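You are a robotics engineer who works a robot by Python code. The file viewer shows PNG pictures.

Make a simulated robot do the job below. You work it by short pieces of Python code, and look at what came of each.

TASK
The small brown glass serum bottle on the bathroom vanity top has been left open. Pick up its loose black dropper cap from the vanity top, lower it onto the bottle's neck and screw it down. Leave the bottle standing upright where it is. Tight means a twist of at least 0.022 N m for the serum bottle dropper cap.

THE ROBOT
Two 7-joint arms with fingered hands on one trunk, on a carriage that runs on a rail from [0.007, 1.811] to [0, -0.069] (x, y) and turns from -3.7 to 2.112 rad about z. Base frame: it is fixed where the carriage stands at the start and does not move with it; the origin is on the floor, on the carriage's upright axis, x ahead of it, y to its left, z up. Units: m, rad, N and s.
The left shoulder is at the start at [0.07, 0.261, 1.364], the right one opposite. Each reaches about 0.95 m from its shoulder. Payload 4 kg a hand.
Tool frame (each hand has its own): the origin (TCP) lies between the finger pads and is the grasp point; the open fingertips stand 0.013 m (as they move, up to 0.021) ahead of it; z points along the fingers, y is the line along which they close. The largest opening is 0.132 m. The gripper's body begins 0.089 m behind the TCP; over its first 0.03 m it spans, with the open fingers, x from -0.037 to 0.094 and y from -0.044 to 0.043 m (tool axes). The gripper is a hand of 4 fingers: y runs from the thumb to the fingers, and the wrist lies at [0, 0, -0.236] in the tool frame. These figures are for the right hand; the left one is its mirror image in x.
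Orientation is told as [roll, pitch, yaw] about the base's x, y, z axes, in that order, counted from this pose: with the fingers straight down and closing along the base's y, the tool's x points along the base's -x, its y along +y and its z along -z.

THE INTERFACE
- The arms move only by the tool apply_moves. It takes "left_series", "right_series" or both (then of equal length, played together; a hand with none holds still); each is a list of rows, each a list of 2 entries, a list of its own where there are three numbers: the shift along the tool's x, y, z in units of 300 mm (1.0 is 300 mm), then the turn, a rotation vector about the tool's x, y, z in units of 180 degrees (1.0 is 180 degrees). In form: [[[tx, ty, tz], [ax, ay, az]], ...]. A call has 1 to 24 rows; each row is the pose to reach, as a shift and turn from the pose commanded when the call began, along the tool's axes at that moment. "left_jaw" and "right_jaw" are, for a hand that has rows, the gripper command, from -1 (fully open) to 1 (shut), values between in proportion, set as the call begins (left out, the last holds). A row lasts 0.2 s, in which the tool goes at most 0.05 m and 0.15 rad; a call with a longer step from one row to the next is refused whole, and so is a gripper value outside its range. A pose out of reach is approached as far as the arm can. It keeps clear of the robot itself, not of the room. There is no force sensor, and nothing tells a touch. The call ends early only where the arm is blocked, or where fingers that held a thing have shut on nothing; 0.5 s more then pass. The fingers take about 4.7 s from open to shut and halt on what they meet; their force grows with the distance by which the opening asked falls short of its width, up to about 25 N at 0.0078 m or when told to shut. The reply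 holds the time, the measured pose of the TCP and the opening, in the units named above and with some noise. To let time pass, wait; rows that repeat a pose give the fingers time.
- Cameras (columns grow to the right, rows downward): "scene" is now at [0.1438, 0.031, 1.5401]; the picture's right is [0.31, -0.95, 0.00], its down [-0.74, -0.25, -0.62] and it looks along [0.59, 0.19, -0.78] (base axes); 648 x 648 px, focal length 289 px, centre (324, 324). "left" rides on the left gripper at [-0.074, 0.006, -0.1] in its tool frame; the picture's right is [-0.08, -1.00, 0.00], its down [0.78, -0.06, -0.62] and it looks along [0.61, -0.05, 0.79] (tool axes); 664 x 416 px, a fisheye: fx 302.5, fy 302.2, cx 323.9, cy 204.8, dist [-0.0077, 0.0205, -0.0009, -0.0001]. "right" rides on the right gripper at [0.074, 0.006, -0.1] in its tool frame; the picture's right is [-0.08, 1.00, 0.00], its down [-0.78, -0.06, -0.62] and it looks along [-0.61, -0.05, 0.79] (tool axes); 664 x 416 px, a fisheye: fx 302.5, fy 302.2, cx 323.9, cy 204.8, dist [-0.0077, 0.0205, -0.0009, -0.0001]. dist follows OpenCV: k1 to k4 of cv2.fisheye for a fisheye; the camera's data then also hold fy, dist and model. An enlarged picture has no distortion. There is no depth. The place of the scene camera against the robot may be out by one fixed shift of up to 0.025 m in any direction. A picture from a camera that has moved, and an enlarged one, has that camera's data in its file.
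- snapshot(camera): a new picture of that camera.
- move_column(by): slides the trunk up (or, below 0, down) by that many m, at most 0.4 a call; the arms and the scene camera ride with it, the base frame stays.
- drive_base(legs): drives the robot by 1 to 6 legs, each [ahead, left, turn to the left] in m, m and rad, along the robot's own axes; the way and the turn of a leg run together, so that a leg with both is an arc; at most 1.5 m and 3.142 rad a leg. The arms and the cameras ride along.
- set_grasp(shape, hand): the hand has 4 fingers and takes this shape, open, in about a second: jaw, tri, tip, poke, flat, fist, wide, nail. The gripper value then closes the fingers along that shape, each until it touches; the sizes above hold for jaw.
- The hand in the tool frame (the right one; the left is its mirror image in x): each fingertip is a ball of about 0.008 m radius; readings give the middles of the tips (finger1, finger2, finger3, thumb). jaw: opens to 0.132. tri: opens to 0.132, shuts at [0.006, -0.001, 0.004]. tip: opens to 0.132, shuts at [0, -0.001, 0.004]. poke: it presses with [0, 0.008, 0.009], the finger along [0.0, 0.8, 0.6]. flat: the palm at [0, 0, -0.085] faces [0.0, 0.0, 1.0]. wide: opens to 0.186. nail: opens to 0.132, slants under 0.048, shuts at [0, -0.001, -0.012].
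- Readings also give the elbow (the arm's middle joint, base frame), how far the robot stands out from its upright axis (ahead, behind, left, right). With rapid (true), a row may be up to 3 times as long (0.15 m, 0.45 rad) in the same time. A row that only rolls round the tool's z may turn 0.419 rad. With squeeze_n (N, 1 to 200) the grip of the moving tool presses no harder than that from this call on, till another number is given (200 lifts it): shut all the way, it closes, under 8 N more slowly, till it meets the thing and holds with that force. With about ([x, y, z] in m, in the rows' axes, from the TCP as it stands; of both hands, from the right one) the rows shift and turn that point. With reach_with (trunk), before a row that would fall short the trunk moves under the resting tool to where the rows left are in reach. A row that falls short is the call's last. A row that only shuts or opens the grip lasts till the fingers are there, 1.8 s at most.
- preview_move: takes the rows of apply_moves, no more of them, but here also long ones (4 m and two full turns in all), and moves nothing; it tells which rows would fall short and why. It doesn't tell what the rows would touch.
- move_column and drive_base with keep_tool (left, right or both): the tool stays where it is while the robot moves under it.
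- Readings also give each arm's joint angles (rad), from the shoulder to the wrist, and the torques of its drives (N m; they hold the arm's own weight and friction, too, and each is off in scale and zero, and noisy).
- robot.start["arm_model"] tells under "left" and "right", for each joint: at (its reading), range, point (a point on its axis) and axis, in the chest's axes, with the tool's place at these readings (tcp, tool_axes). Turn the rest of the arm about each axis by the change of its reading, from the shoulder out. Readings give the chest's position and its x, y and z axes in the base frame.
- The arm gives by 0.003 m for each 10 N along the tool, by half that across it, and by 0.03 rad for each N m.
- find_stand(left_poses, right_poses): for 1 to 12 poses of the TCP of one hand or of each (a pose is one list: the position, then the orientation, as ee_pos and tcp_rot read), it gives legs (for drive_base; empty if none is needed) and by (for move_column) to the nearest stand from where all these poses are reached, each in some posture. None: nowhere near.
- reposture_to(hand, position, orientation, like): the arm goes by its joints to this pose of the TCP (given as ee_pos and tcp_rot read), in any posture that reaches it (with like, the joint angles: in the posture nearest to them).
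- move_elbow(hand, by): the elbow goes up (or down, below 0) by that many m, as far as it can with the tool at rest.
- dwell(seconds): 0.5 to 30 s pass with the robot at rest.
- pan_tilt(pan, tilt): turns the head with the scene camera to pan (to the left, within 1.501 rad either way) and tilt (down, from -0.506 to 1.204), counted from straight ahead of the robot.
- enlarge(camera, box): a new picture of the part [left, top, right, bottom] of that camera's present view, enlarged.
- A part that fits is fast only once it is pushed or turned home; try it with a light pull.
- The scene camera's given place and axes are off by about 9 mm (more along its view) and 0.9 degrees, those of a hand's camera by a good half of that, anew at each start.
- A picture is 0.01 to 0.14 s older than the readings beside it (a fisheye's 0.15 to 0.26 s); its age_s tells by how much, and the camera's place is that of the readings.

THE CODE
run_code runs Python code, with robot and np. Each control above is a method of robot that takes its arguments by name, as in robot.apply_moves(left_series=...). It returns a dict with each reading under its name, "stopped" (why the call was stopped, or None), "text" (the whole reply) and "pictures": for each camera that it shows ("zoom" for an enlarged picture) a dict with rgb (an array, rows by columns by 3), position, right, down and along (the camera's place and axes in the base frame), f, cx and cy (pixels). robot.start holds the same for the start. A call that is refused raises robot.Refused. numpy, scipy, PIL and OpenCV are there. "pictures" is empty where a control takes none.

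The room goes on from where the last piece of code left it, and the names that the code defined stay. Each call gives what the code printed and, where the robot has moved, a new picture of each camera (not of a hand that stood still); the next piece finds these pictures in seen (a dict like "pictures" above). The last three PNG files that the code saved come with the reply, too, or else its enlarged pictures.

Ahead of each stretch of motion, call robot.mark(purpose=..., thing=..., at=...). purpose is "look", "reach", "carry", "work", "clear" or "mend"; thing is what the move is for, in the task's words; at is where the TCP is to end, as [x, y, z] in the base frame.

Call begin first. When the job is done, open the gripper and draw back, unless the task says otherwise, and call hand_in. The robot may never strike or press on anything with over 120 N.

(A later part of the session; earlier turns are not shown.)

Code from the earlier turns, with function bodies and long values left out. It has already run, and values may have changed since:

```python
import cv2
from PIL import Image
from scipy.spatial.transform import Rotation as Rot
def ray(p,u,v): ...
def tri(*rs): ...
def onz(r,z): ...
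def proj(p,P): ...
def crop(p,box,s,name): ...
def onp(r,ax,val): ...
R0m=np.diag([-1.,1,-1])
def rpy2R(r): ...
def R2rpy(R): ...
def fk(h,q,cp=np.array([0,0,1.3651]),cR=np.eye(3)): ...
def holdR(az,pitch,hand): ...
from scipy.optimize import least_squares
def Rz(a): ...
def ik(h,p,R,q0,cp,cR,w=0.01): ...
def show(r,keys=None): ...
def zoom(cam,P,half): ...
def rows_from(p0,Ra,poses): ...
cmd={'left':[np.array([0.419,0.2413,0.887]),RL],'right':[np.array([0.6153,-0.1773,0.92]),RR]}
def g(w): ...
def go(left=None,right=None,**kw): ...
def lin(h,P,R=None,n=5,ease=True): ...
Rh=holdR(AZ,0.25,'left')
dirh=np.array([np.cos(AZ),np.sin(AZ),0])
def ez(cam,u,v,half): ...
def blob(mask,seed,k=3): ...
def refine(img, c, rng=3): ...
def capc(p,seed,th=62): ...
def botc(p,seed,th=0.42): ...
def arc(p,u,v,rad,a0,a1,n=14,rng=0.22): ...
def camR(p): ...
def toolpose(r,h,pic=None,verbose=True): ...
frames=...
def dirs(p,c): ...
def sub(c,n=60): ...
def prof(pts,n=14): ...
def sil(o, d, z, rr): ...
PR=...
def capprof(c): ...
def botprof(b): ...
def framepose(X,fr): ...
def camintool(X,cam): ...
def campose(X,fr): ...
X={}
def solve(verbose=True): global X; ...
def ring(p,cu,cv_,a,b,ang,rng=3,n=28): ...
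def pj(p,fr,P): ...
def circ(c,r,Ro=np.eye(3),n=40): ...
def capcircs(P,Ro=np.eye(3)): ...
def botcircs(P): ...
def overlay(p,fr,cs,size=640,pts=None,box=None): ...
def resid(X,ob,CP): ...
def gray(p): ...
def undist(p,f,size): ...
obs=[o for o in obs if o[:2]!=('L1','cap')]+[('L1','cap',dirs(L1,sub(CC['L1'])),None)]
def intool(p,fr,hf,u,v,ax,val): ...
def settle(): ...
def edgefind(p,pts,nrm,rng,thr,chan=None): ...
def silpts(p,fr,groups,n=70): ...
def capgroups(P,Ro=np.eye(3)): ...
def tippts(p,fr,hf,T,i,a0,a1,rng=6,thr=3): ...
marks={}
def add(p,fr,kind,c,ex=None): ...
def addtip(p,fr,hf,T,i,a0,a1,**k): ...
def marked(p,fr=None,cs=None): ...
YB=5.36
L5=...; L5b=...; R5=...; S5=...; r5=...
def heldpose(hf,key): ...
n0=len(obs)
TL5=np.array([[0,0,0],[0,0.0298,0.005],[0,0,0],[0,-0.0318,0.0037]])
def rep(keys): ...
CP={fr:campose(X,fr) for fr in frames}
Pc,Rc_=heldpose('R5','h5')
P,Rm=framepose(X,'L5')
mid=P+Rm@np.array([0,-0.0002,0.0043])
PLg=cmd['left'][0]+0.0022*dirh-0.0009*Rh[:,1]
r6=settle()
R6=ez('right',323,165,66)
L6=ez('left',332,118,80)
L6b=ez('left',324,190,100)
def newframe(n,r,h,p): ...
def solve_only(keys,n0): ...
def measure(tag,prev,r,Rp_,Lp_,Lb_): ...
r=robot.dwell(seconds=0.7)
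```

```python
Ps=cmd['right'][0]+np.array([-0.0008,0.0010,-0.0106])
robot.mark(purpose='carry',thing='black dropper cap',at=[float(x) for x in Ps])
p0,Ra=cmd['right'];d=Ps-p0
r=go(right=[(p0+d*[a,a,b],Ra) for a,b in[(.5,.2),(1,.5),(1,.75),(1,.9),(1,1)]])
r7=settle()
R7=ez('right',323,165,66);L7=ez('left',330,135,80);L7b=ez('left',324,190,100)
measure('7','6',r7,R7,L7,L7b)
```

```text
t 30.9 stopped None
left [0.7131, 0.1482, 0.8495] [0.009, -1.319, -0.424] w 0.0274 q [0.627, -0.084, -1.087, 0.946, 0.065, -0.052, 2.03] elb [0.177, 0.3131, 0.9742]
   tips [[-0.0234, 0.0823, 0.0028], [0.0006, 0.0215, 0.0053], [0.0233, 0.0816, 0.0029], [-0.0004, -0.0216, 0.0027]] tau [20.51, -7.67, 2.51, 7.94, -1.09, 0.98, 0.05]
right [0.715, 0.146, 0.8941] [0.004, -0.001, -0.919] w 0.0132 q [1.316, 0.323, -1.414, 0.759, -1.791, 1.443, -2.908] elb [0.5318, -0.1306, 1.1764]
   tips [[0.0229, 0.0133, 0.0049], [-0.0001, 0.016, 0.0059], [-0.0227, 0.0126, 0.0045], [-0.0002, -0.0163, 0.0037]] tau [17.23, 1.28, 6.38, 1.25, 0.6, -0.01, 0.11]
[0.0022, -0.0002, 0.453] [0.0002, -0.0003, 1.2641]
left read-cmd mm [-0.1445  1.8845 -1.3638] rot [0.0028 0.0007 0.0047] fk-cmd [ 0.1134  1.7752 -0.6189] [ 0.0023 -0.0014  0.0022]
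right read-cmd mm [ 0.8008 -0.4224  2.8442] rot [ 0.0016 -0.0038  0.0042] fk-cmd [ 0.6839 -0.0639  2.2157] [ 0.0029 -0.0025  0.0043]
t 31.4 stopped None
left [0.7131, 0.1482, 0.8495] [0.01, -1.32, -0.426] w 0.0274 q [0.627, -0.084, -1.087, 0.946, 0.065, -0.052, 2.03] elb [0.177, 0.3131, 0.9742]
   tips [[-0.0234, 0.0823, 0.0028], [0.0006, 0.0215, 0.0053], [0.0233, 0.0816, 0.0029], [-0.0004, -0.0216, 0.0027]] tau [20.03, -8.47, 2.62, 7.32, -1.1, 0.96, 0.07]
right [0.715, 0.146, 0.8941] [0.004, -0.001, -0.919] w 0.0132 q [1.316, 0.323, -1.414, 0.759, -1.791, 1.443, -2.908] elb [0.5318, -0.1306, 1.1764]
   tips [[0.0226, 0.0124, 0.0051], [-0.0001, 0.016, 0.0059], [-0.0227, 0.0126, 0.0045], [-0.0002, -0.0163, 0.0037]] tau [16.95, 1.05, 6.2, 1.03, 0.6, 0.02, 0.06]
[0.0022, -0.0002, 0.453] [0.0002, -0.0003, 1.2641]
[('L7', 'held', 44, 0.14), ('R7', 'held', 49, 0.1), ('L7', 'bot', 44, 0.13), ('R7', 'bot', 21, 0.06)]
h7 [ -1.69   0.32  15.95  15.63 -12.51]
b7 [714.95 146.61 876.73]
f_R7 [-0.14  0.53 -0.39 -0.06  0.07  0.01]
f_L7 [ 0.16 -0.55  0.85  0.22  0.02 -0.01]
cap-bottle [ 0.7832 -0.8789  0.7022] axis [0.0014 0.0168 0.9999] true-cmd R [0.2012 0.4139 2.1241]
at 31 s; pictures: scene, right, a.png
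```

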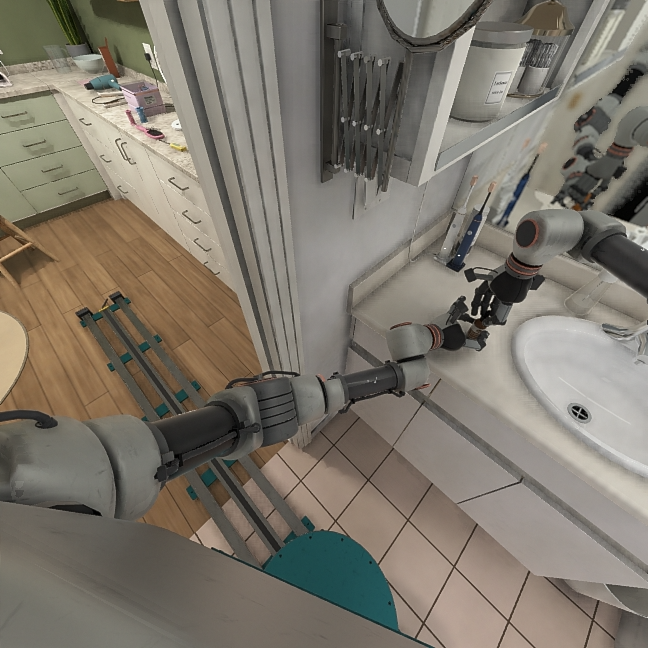

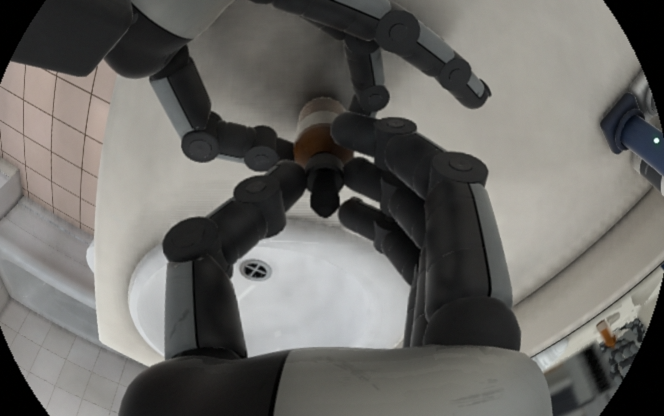

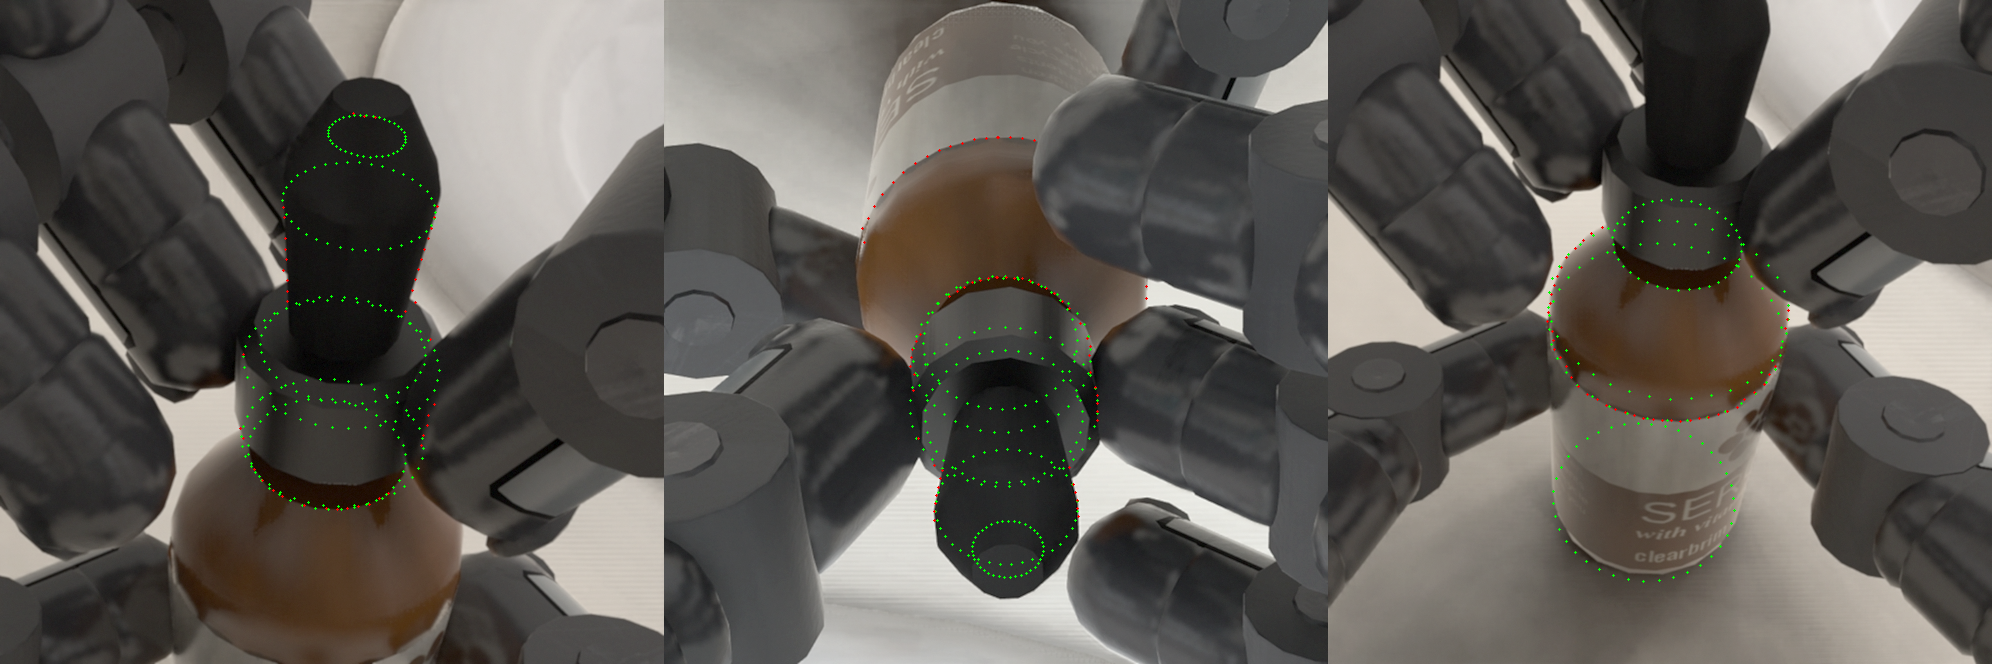

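```python
X['h7']=np.array([-0.0008,0.0004,0.0127,0,0])
measure('7','7',r7,R7,L7,L7b)
Z7=ez('right',324,178,56)
def bright(p,gam=0.45,size=900):
    return cv2.resize((255*np.clip(np.array(p['rgb'])/120.,0,1)**gam).astype(np.uint8),(size,size),interpolation=cv2.INTER_CUBIC)
Image.fromarray(bright(Z7,0.7)).save('b.png')
```

```text
[('L7', 'held', 56, 0.1), ('R7', 'held', 61, 0.12), ('L7', 'bot', 45, 0.12), ('R7', 'bot', 23, 0.04)]
h7 [-0.01  0.32 12.43 16.68 23.22]
b7 [714.99 146.7  876.74]
f_R7 [-0.18  0.39 -0.46 -0.02 -0.05  0.  ]
f_L7 [ 0.18 -0.39  0.9   0.12  0.15 -0.  ]
cap-bottle [-0.3173  0.213   4.1492] axis [ 0.0238 -0.0111  0.9997] true-cmd R [0.1606 0.2754 2.0584]
at 31 s; pictures: a.png, b.png
```

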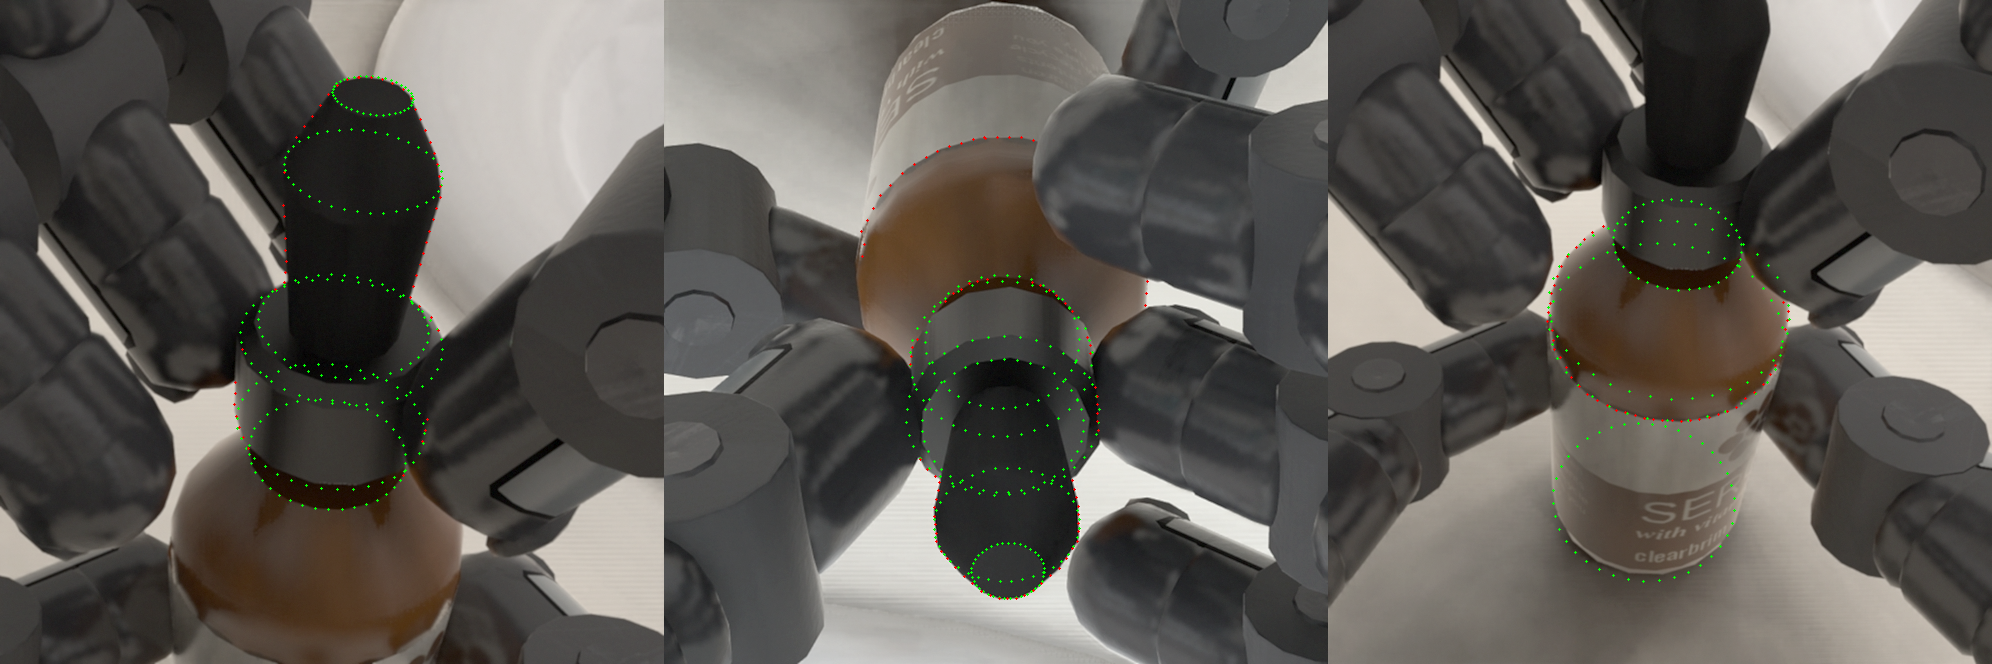

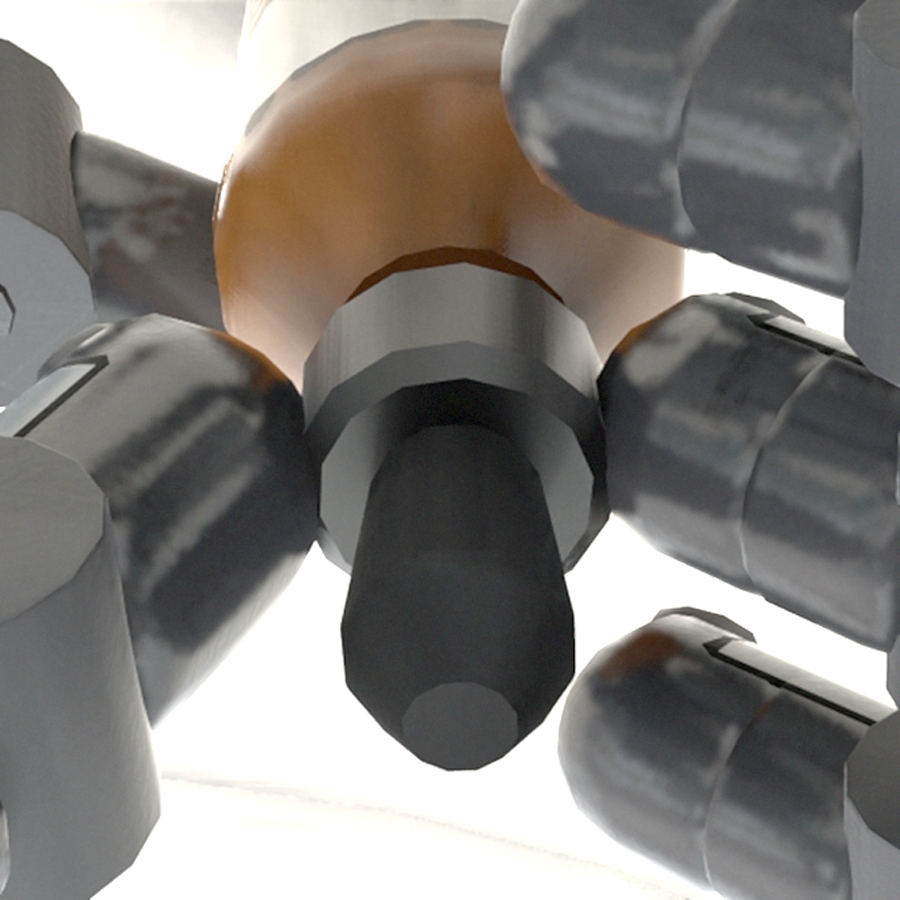

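```python
robot.mark(purpose='work',thing='black dropper cap',at=[0.7146,0.1465,0.889])
yaw=YB
def turn(da,dp,**kw):
    global yaw
    n=int(np.ceil(abs(da)/0.147));p0=cmd['right'][0].copy()
    ps=[(p0+np.array(dp)*s,rpy2R([0,0,yaw+da*s])) for s in np.linspace(0,1,n+1)[1:]]
    r=go(right=ps,**kw);yaw+=da;return r
r=turn(-1.795,[0.0003,0,-0.0005],squeeze_n=12)
r8=settle()
R8=ez('right',323,165,66);L8=ez('left',330,135,80);L8b=ez('left',324,190,100);Z8=ez('right',324,178,56)
measure('8','7',r8,R8,L8,L8b)
Image.fromarray(np.hstack([bright(Z7,0.7),bright(Z8,0.7)])).save('b.png')
```

```text
t 34.3 stopped None
left [0.7129, 0.148, 0.8496] [0.011, -1.323, -0.428] w 0.0274 q [0.625, -0.086, -1.087, 0.944, 0.063, -0.051, 2.03] elb [0.177, 0.3131, 0.9742]
   tips [[-0.0234, 0.0823, 0.0028], [0.0006, 0.0215, 0.0053], [0.0233, 0.0816, 0.0029], [0.0004, -0.0225, 0.0033]] tau [20.36, -7.62, 2.66, 7.7, -1.11, 0.83, 0.07]
right [0.7145, 0.1459, 0.8911] [-0.003, 0.007, -2.716] w 0.0131 q [1.279, 0.321, -1.318, 0.766, -1.873, 1.473, -1.115] elb [0.5318, -0.1295, 1.17]
   tips [[0.0226, 0.0124, 0.0051], [-0.0001, 0.016, 0.0059], [-0.0227, 0.0126, 0.0045], [-0.0002, -0.0173, 0.0028]] tau [17.0, 1.85, 5.9, 1.84, 0.57, 0.36, 0.09]
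[0.0022, -0.0002, 0.453] [0.0002, -0.0003, 1.2648]
left read-cmd mm [-0.3445  1.6845 -1.2638] rot [ 0.0016 -0.0031  0.0027] fk-cmd [-0.5261  0.3853 -1.1584] [ 0.0022 -0.0003  0.0012]
right read-cmd mm [ 0.0008 -0.5224  0.3442] rot [ 0.0056 -0.0051  0.0022] fk-cmd [-0.1487 -0.2037  1.4041] [ 0.0061 -0.0022 -0.0008]
t 34.8 stopped None
left [0.7129, 0.148, 0.8495] [0.011, -1.323, -0.43] w 0.0274 q [0.625, -0.086, -1.087, 0.944, 0.063, -0.051, 2.028] elb [0.177, 0.3131, 0.9742]
   tips [[-0.0234, 0.0823, 0.0028], [0.0006, 0.0215, 0.0053], [0.0233, 0.0816, 0.0029], [0.0004, -0.0225, 0.0033]] tau [20.82, -8.15, 3.05, 7.27, -0.96, 0.78, 0.07]
right [0.7145, 0.1459, 0.8911] [-0.003, 0.007, -2.716] w 0.0131 q [1.279, 0.321, -1.318, 0.766, -1.873, 1.473, -1.115] elb [0.5318, -0.1295, 1.17]
   tips [[0.0226, 0.0124, 0.0051], [-0.0001, 0.016, 0.0059], [-0.0227, 0.0126, 0.0045], [-0.0002, -0.0173, 0.0028]] tau [17.01, 1.35, 5.74, 1.27, 0.55, 0.44, 0.11]
[0.0022, -0.0002, 0.453] [0.0002, -0.0003, 1.2648]
[('L8', 'held', 37, 0.07), ('R8', 'held', 71, 0.09), ('L8', 'bot', 37, 0.13), ('R8', 'bot', 25, 0.07)]
h8 [ 0.3   0.99 11.57 -6.14  9.59]
b8 [714.52 145.84 876.71]
f_R8 [-0.33  0.55 -0.25 -0.09  0.11 -0.  ]
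f_L8 [ 0.36 -0.49  0.78  0.25  0.04 -0.  ]
cap-bottle [-0.0902 -0.1641  3.0884] axis [-0.0144 -0.004   0.9999] true-cmd R [-0.7844 -0.0342  0.6136]
at 35 s; pictures: scene, right, a.png, b.png
```

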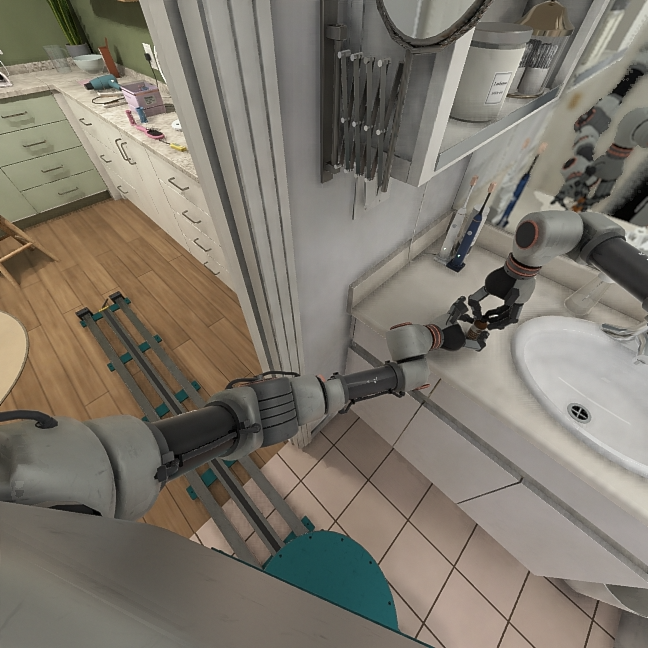

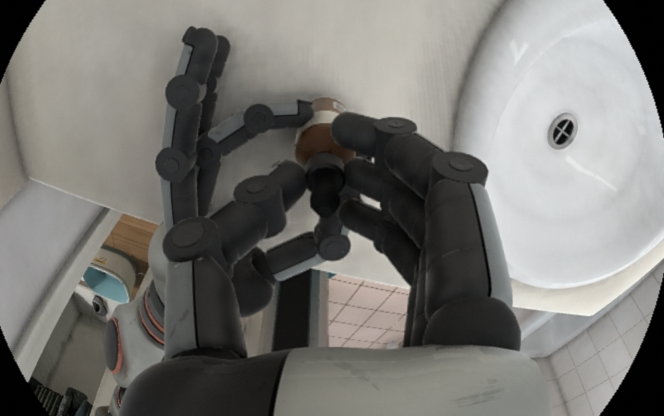

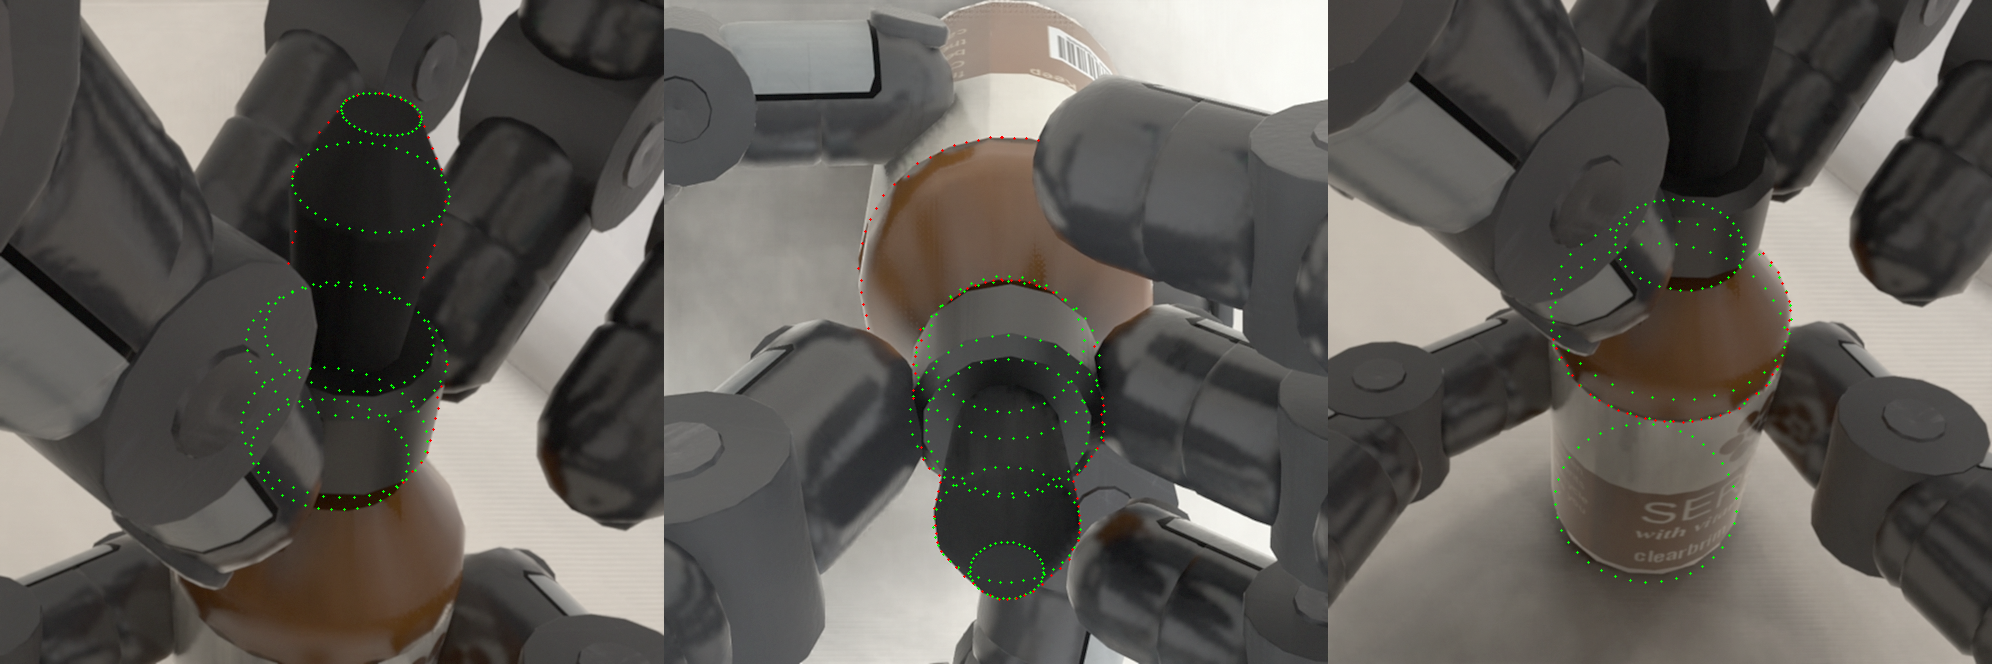

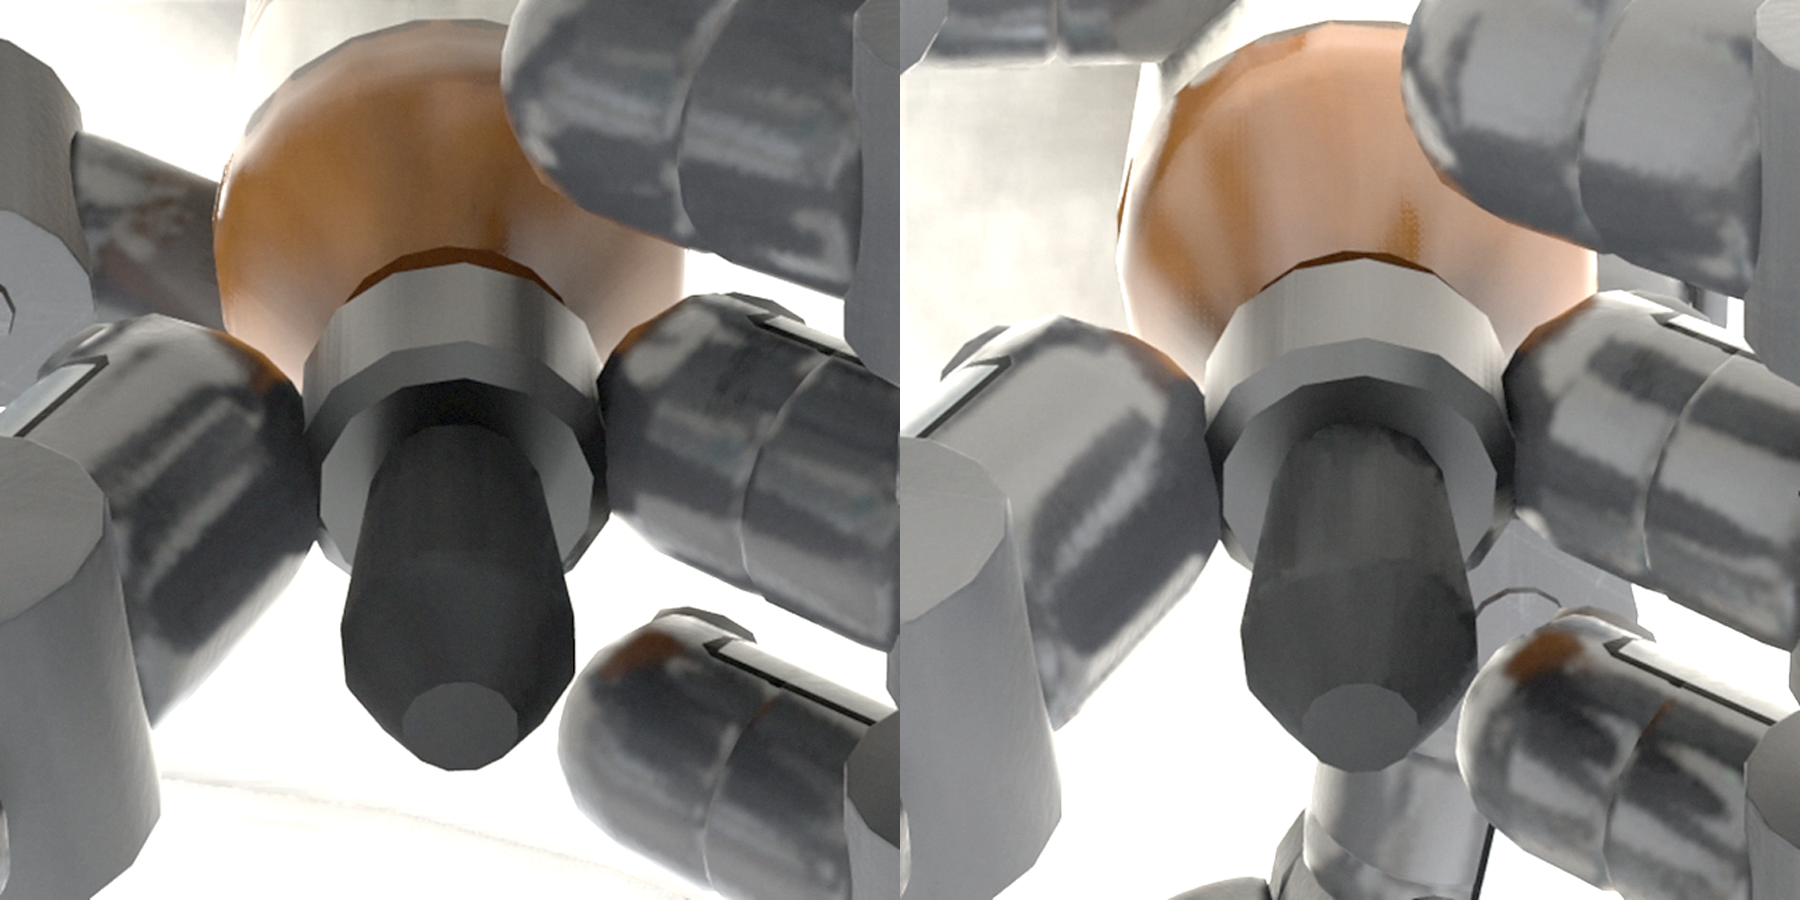

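```python
r=turn(-3.4,[0.0003,0,-0.0016])
r9=settle()
R9=ez('right',323,165,66);L9=ez('left',330,135,80);L9b=ez('left',324,190,100);Z9=ez('right',324,178,56)
measure('9','8',r9,R9,L9,L9b)
Image.fromarray(np.hstack([bright(Z8,0.7),bright(Z9,0.7)])).save('b.png')
```

```text
t 40.0 stopped None
left [0.7127, 0.1474, 0.8501] [0.005, -1.321, -0.428] w 0.0272 q [0.627, -0.086, -1.087, 0.944, 0.065, -0.051, 2.03] elb [0.177, 0.3131, 0.9742]
   tips [[-0.0234, 0.0823, 0.0028], [0.0006, 0.0215, 0.0053], [0.0233, 0.0816, 0.0029], [0.0, -0.0224, 0.0027]] tau [19.72, -7.95, 2.62, 7.58, -0.96, 0.6, 0.07]
right [0.7139, 0.1465, 0.8903] [0.001, -0.001, 0.167] w 0.0131 q [1.216, 0.305, -1.143, 0.777, -2.032, 1.538, 2.264] elb [0.5255, -0.1305, 1.1507]
   tips [[0.0226, 0.0124, 0.0051], [-0.0001, 0.016, 0.0059], [-0.0227, 0.0126, 0.0045], [0.0001, -0.0177, 0.0047]] tau [18.48, 1.3, 6.22, 2.38, 0.87, 0.22, 0.1]
[0.0022, -0.0002, 0.453] [0.0006, -0.0003, 1.2647]
left read-cmd mm [-0.5445  1.0845 -0.7638] rot [ 0.001  -0.0007 -0.0032] fk-cmd [ 0.4268  0.6805 -0.3424] [ 0.0013 -0.0009  0.0015]
right read-cmd mm [-0.8992  0.0776  1.1442] rot [ 0.0012 -0.0008  0.002 ] fk-cmd [-0.4725 -0.8437  0.8583] [-0.     -0.0039  0.0022]
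t 40.5 stopped None
left [0.7126, 0.1474, 0.8502] [0.005, -1.321, -0.428] w 0.0272 q [0.627, -0.086, -1.087, 0.944, 0.065, -0.051, 2.03] elb [0.177, 0.3131, 0.9742]
   tips [[-0.0234, 0.0823, 0.0028], [0.0006, 0.0215, 0.0053], [0.0233, 0.0816, 0.0029], [0.0, -0.0224, 0.0027]] tau [19.45, -7.8, 1.87, 7.22, -0.95, 0.75, 0.07]
right [0.7139, 0.1465, 0.8904] [0.001, -0.001, 0.169] w 0.0131 q [1.216, 0.305, -1.143, 0.775, -2.032, 1.538, 2.26] elb [0.5267, -0.1298, 1.1494]
   tips [[0.0226, 0.0124, 0.0051], [-0.0001, 0.016, 0.0059], [-0.0227, 0.0126, 0.0045], [0.0001, -0.0177, 0.0047]] tau [18.82, 1.15, 6.61, 2.67, 0.75, 0.16, 0.04]
[0.0022, -0.0002, 0.453] [0.0005, -0.0002, 1.2647]
[('L9', 'held', 55, 0.07), ('R9', 'held', 62, 0.07), ('L9', 'bot', 10, 0.23), ('R9', 'bot', 23, 0.14)]
h9 [ -1.33   0.66  11.71  13.33 -12.79]
b9 [714.93 146.46 876.94]
f_R9 [-0.24 -0.19 -0.46  0.01 -0.09  0.  ]
f_L9 [ 0.21  0.15  0.35 -0.04  0.17  0.  ]
cap-bottle [0.3171 0.0171 1.0784] axis [-0.0175  0.0107  0.9998] true-cmd R [-0.7799 -0.818   0.5681]
at 40 s; pictures: scene, right, a.png, b.png
```

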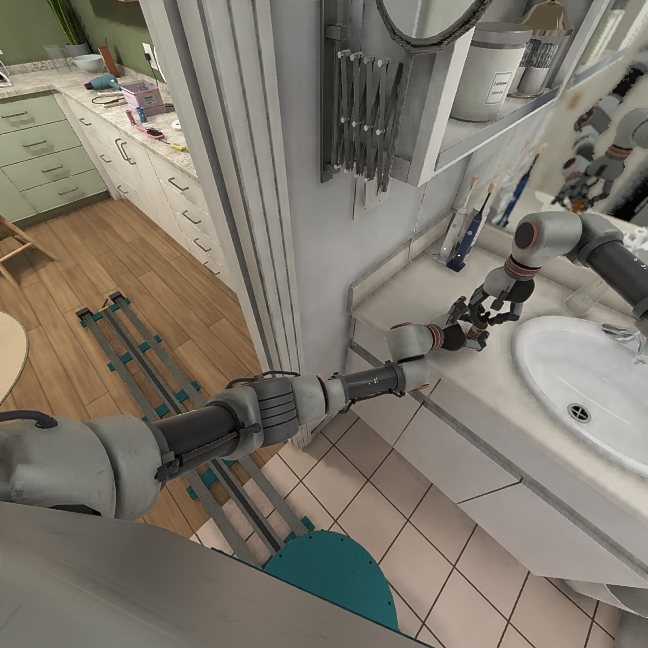

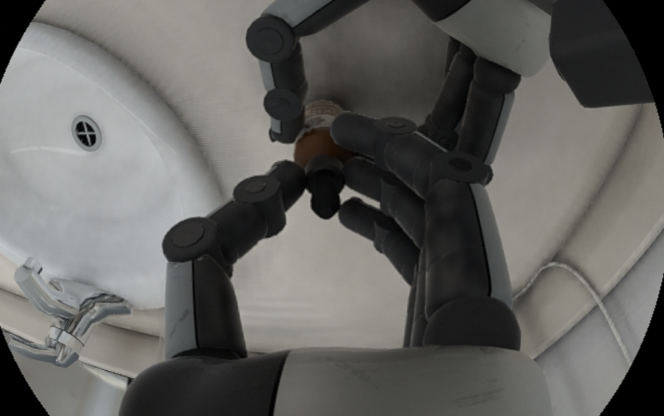

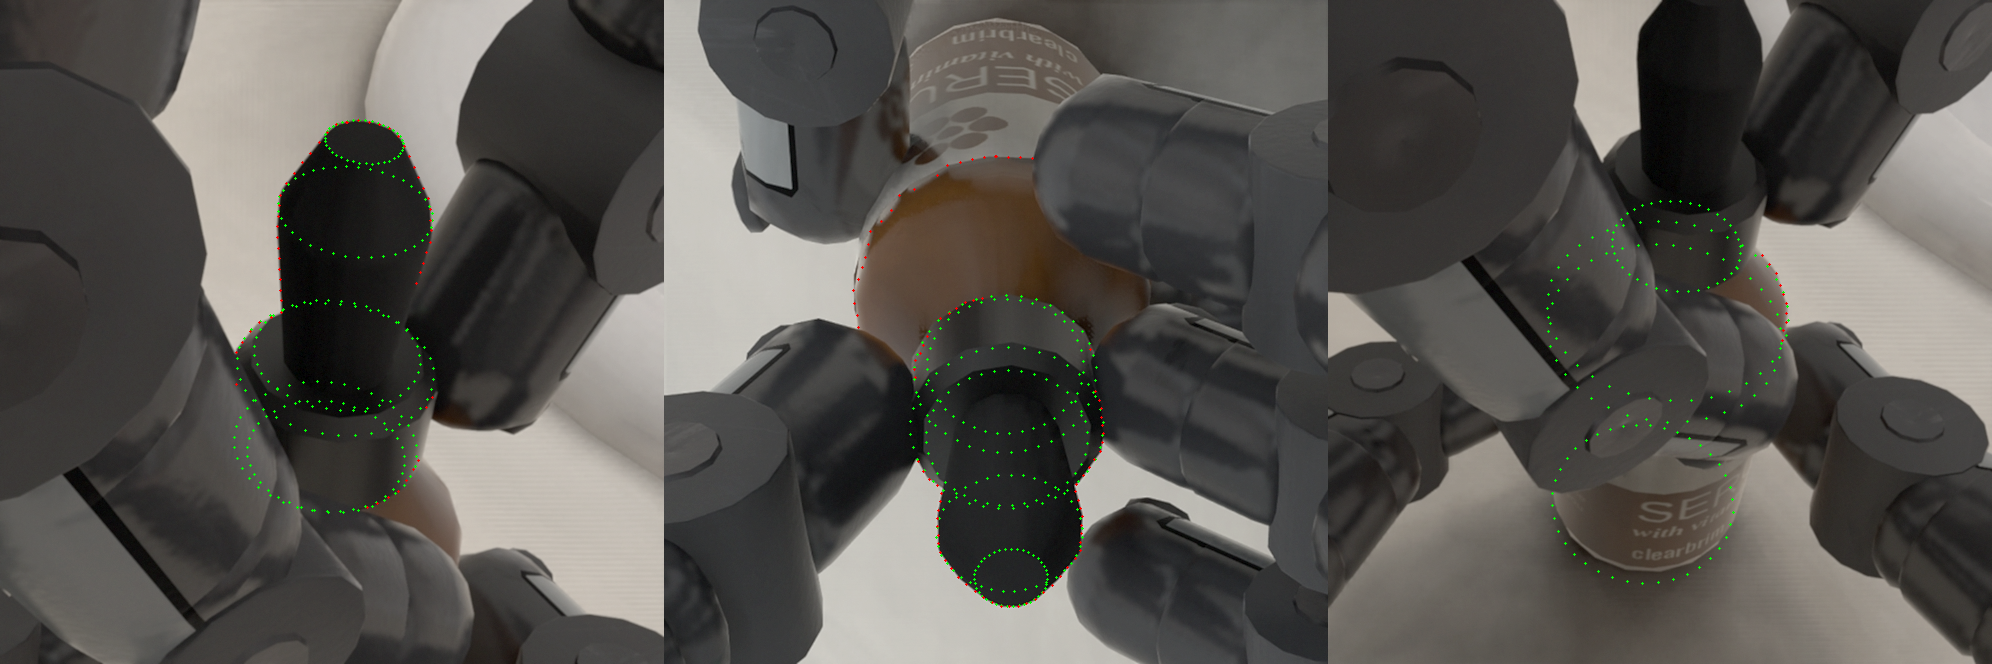

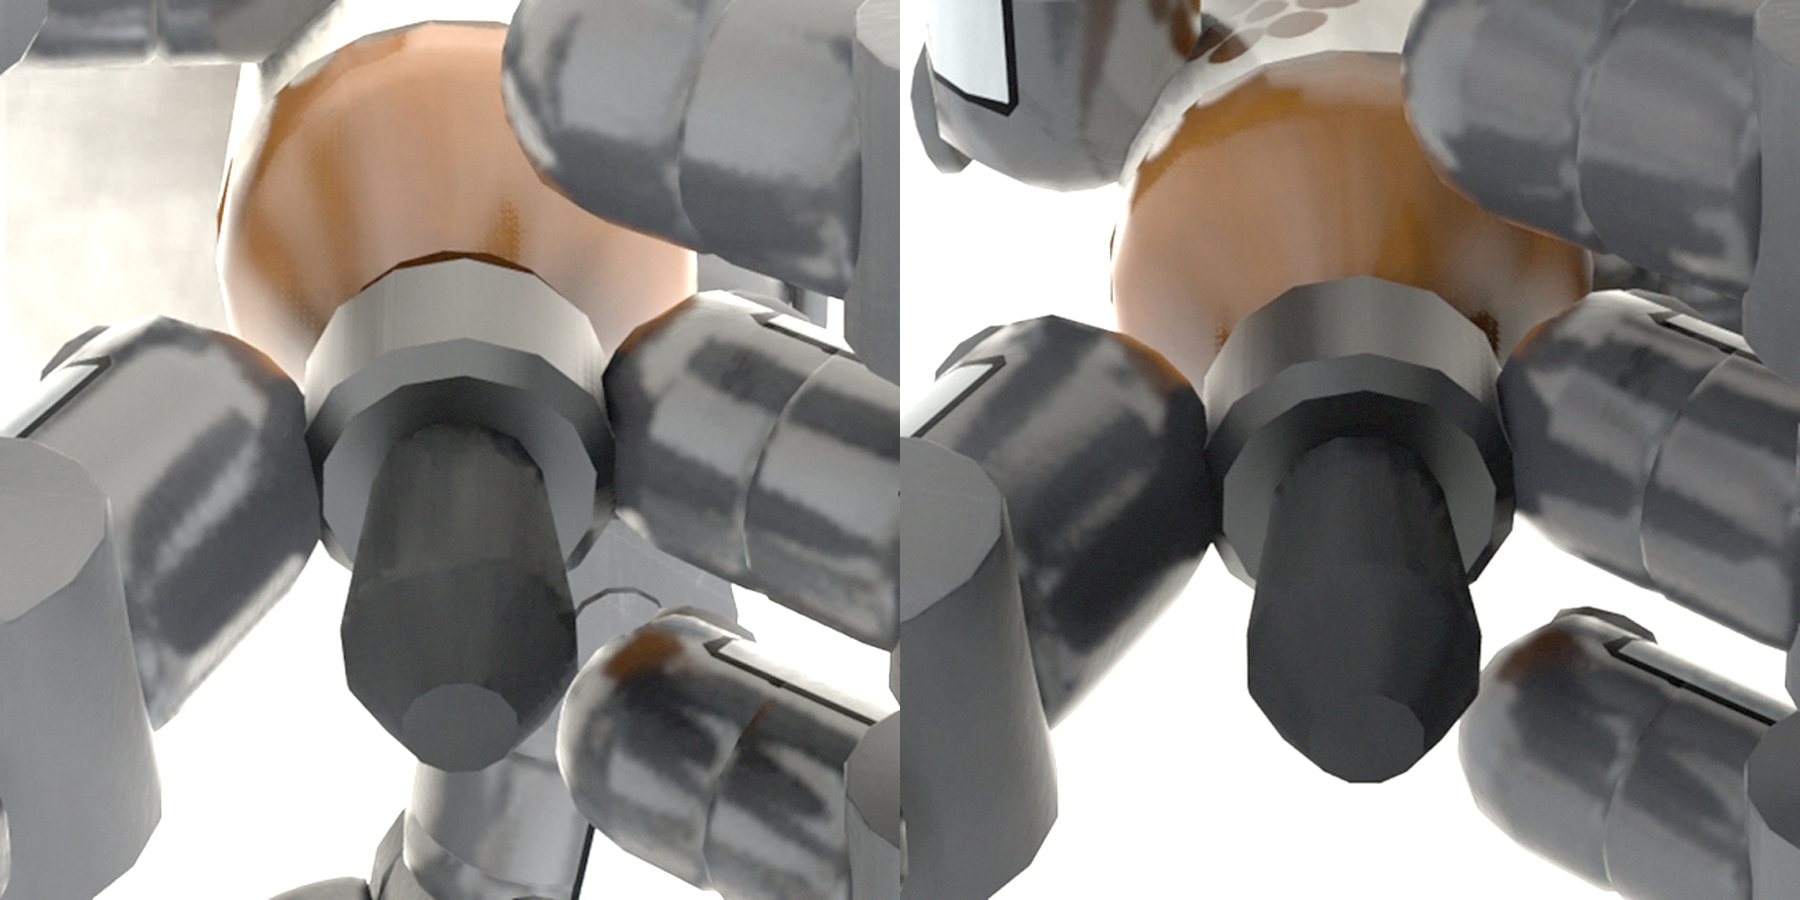

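```python
robot.mark(purpose='work',thing='black dropper cap',at=[0.715,0.1465,0.889])
p0,Ra=cmd['right']
r=go(right=[(p0,Ra)],right_jaw=g(0.028))
t=np.array(r['right_fingertips']);gap=t[1,1]-t[3,1]-0.0172;print('gap',gap)
if gap>0.023:
    ys=yaw+np.cumsum([0.15,0.3,0.35,0.35,0.35,0.35,0.3,0.2,0.12,0.05])
    sh=np.array([0.0005,0.0002,0.0002])
    ps=[(p0+(sh if i>=8 else 0),rpy2R([0,0,y])) for i,y in enumerate(ys)]
    r=go(right=ps);yaw=ys[-1]
    r10=settle()
    R10=ez('right',323,165,66);L10=ez('left',330,135,80);L10b=ez('left',324,190,100)
    X['h9']=np.array([0,0,0.0118,0,0])
    measure('10','9',r10,R10,L10,L10b)
```

```text
t 41.7 stopped None
left [0.7127, 0.1475, 0.85] [0.009, -1.32, -0.429] w 0.0272 q [0.625, -0.087, -1.086, 0.942, 0.065, -0.051, 2.028] elb [0.1793, 0.3105, 0.975]
   tips [[-0.0234, 0.0823, 0.0028], [0.0006, 0.0215, 0.0053], [0.0233, 0.0816, 0.0029], [0.0, -0.0224, 0.0027]] tau [19.39, -8.52, 2.12, 7.11, -0.99, 0.78, 0.05]
right [0.7139, 0.1465, 0.8904] [0.001, -0.001, 0.169] w 0.0266 q [1.216, 0.305, -1.143, 0.775, -2.032, 1.538, 2.262] elb [0.5267, -0.1298, 1.1494]
   tips [[0.0228, 0.021, 0.0054], [0.0002, 0.0221, 0.0063], [-0.023, 0.0206, 0.0048], [-0.0002, -0.0229, 0.0044]] tau [18.66, 0.57, 6.33, 2.79, 0.72, 0.15, 0.07]
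[0.0022, -0.0002, 0.453] [0.0005, -0.0002, 1.2647]
left read-cmd mm [-0.5445  1.1845 -0.8638] rot [ 0.0024 -0.0002 -0.0003] fk-cmd [-0.1365  0.7542 -1.9771] [0.0017 0.001  0.0023]
right read-cmd mm [-0.8992  0.0776  1.2442] rot [ 0.0012 -0.0008  0.004 ] fk-cmd [-0.1657 -1.1948  0.5823] [-0.0008 -0.0034  0.0025]
gap 0.0278
t 44.1 stopped None
left [0.7127, 0.1475, 0.85] [0.009, -1.319, -0.425] w 0.0272 q [0.625, -0.087, -1.086, 0.942, 0.065, -0.051, 2.028] elb [0.1793, 0.3105, 0.975]
   tips [[-0.0234, 0.0823, 0.0028], [0.0006, 0.0215, 0.0053], [0.0233, 0.0816, 0.0029], [0.0, -0.0224, 0.0027]] tau [19.82, -7.39, 2.54, 6.95, -0.92, 0.83, 0.13]
right [0.7144, 0.1483, 0.889] [-0.001, 0.005, 2.688] w 0.0268 q [1.276, 0.312, -1.311, 0.75, -1.887, 1.475, -0.246] elb [0.5304, -0.124, 1.1685]
   tips [[0.0232, 0.0222, 0.0047], [0.0002, 0.0221, 0.0063], [-0.0229, 0.0219, 0.0048], [-0.0002, -0.0229, 0.0044]] tau [18.22, 1.59, 6.52, 1.92, 0.66, 0.19, 0.03]
[0.0022, -0.0002, 0.453] [0.0005, -0.0001, 1.2648]
left read-cmd mm [-0.5445  1.1845 -0.8638] rot [0.0028 0.0007 0.0037] fk-cmd [-0.113   0.7421 -1.8591] [0.0016 0.0009 0.0022]
right read-cmd mm [-0.8992  1.6776 -0.3558] rot [-0.0013 -0.0049  0.003 ] fk-cmd [ 0.9471 -0.4235  0.2459] [-0.0015 -0.0047  0.0029]
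t 44.6 stopped None
left [0.7127, 0.1475, 0.85] [0.008, -1.318, -0.428] w 0.0272 q [0.625, -0.087, -1.086, 0.942, 0.065, -0.051, 2.028] elb [0.1793, 0.3105, 0.975]
   tips [[-0.0234, 0.0823, 0.0028], [0.0006, 0.0215, 0.0053], [0.0233, 0.0816, 0.0029], [0.0, -0.0224, 0.0027]] tau [20.26, -7.83, 2.5, 7.15, -0.96, 0.77, 0.06]
right [0.7143, 0.1482, 0.8889] [-0.001, 0.005, 2.688] w 0.0268 q [1.276, 0.312, -1.311, 0.752, -1.887, 1.475, -0.244] elb [0.5289, -0.1271, 1.168]
   tips [[0.0232, 0.0222, 0.0047], [0.0002, 0.0221, 0.0063], [-0.0229, 0.0219, 0.0048], [-0.0002, -0.0229, 0.0044]] tau [18.89, 1.21, 6.47, 1.7, 0.65, 0.17, 0.15]
[0.0022, -0.0002, 0.453] [0.0005, -0.0002, 1.2648]
[('L10', 'held', 84, 0.09), ('R10', 'held', 69, 0.08), ('L10', 'bot', 50, 0.16), ('R10', 'bot', 46, 0.1)]
h10 [-0.09  0.77 11.37 -4.65 -1.85]
b10 [714.86 146.37 876.63]
f_R10 [ 0.02 -0.15  0.14 -0.   -0.03  0.  ]
f_L10 [-0.02  0.15  0.59  0.05  0.1   0.  ]
cap-bottle [-0.2768  0.1531  1.5104] axis [-0.0006  0.0048  1.    ] true-cmd R [-0.3534  0.5654  0.1579]
at 45 s; pictures: scene, right, a.png
```

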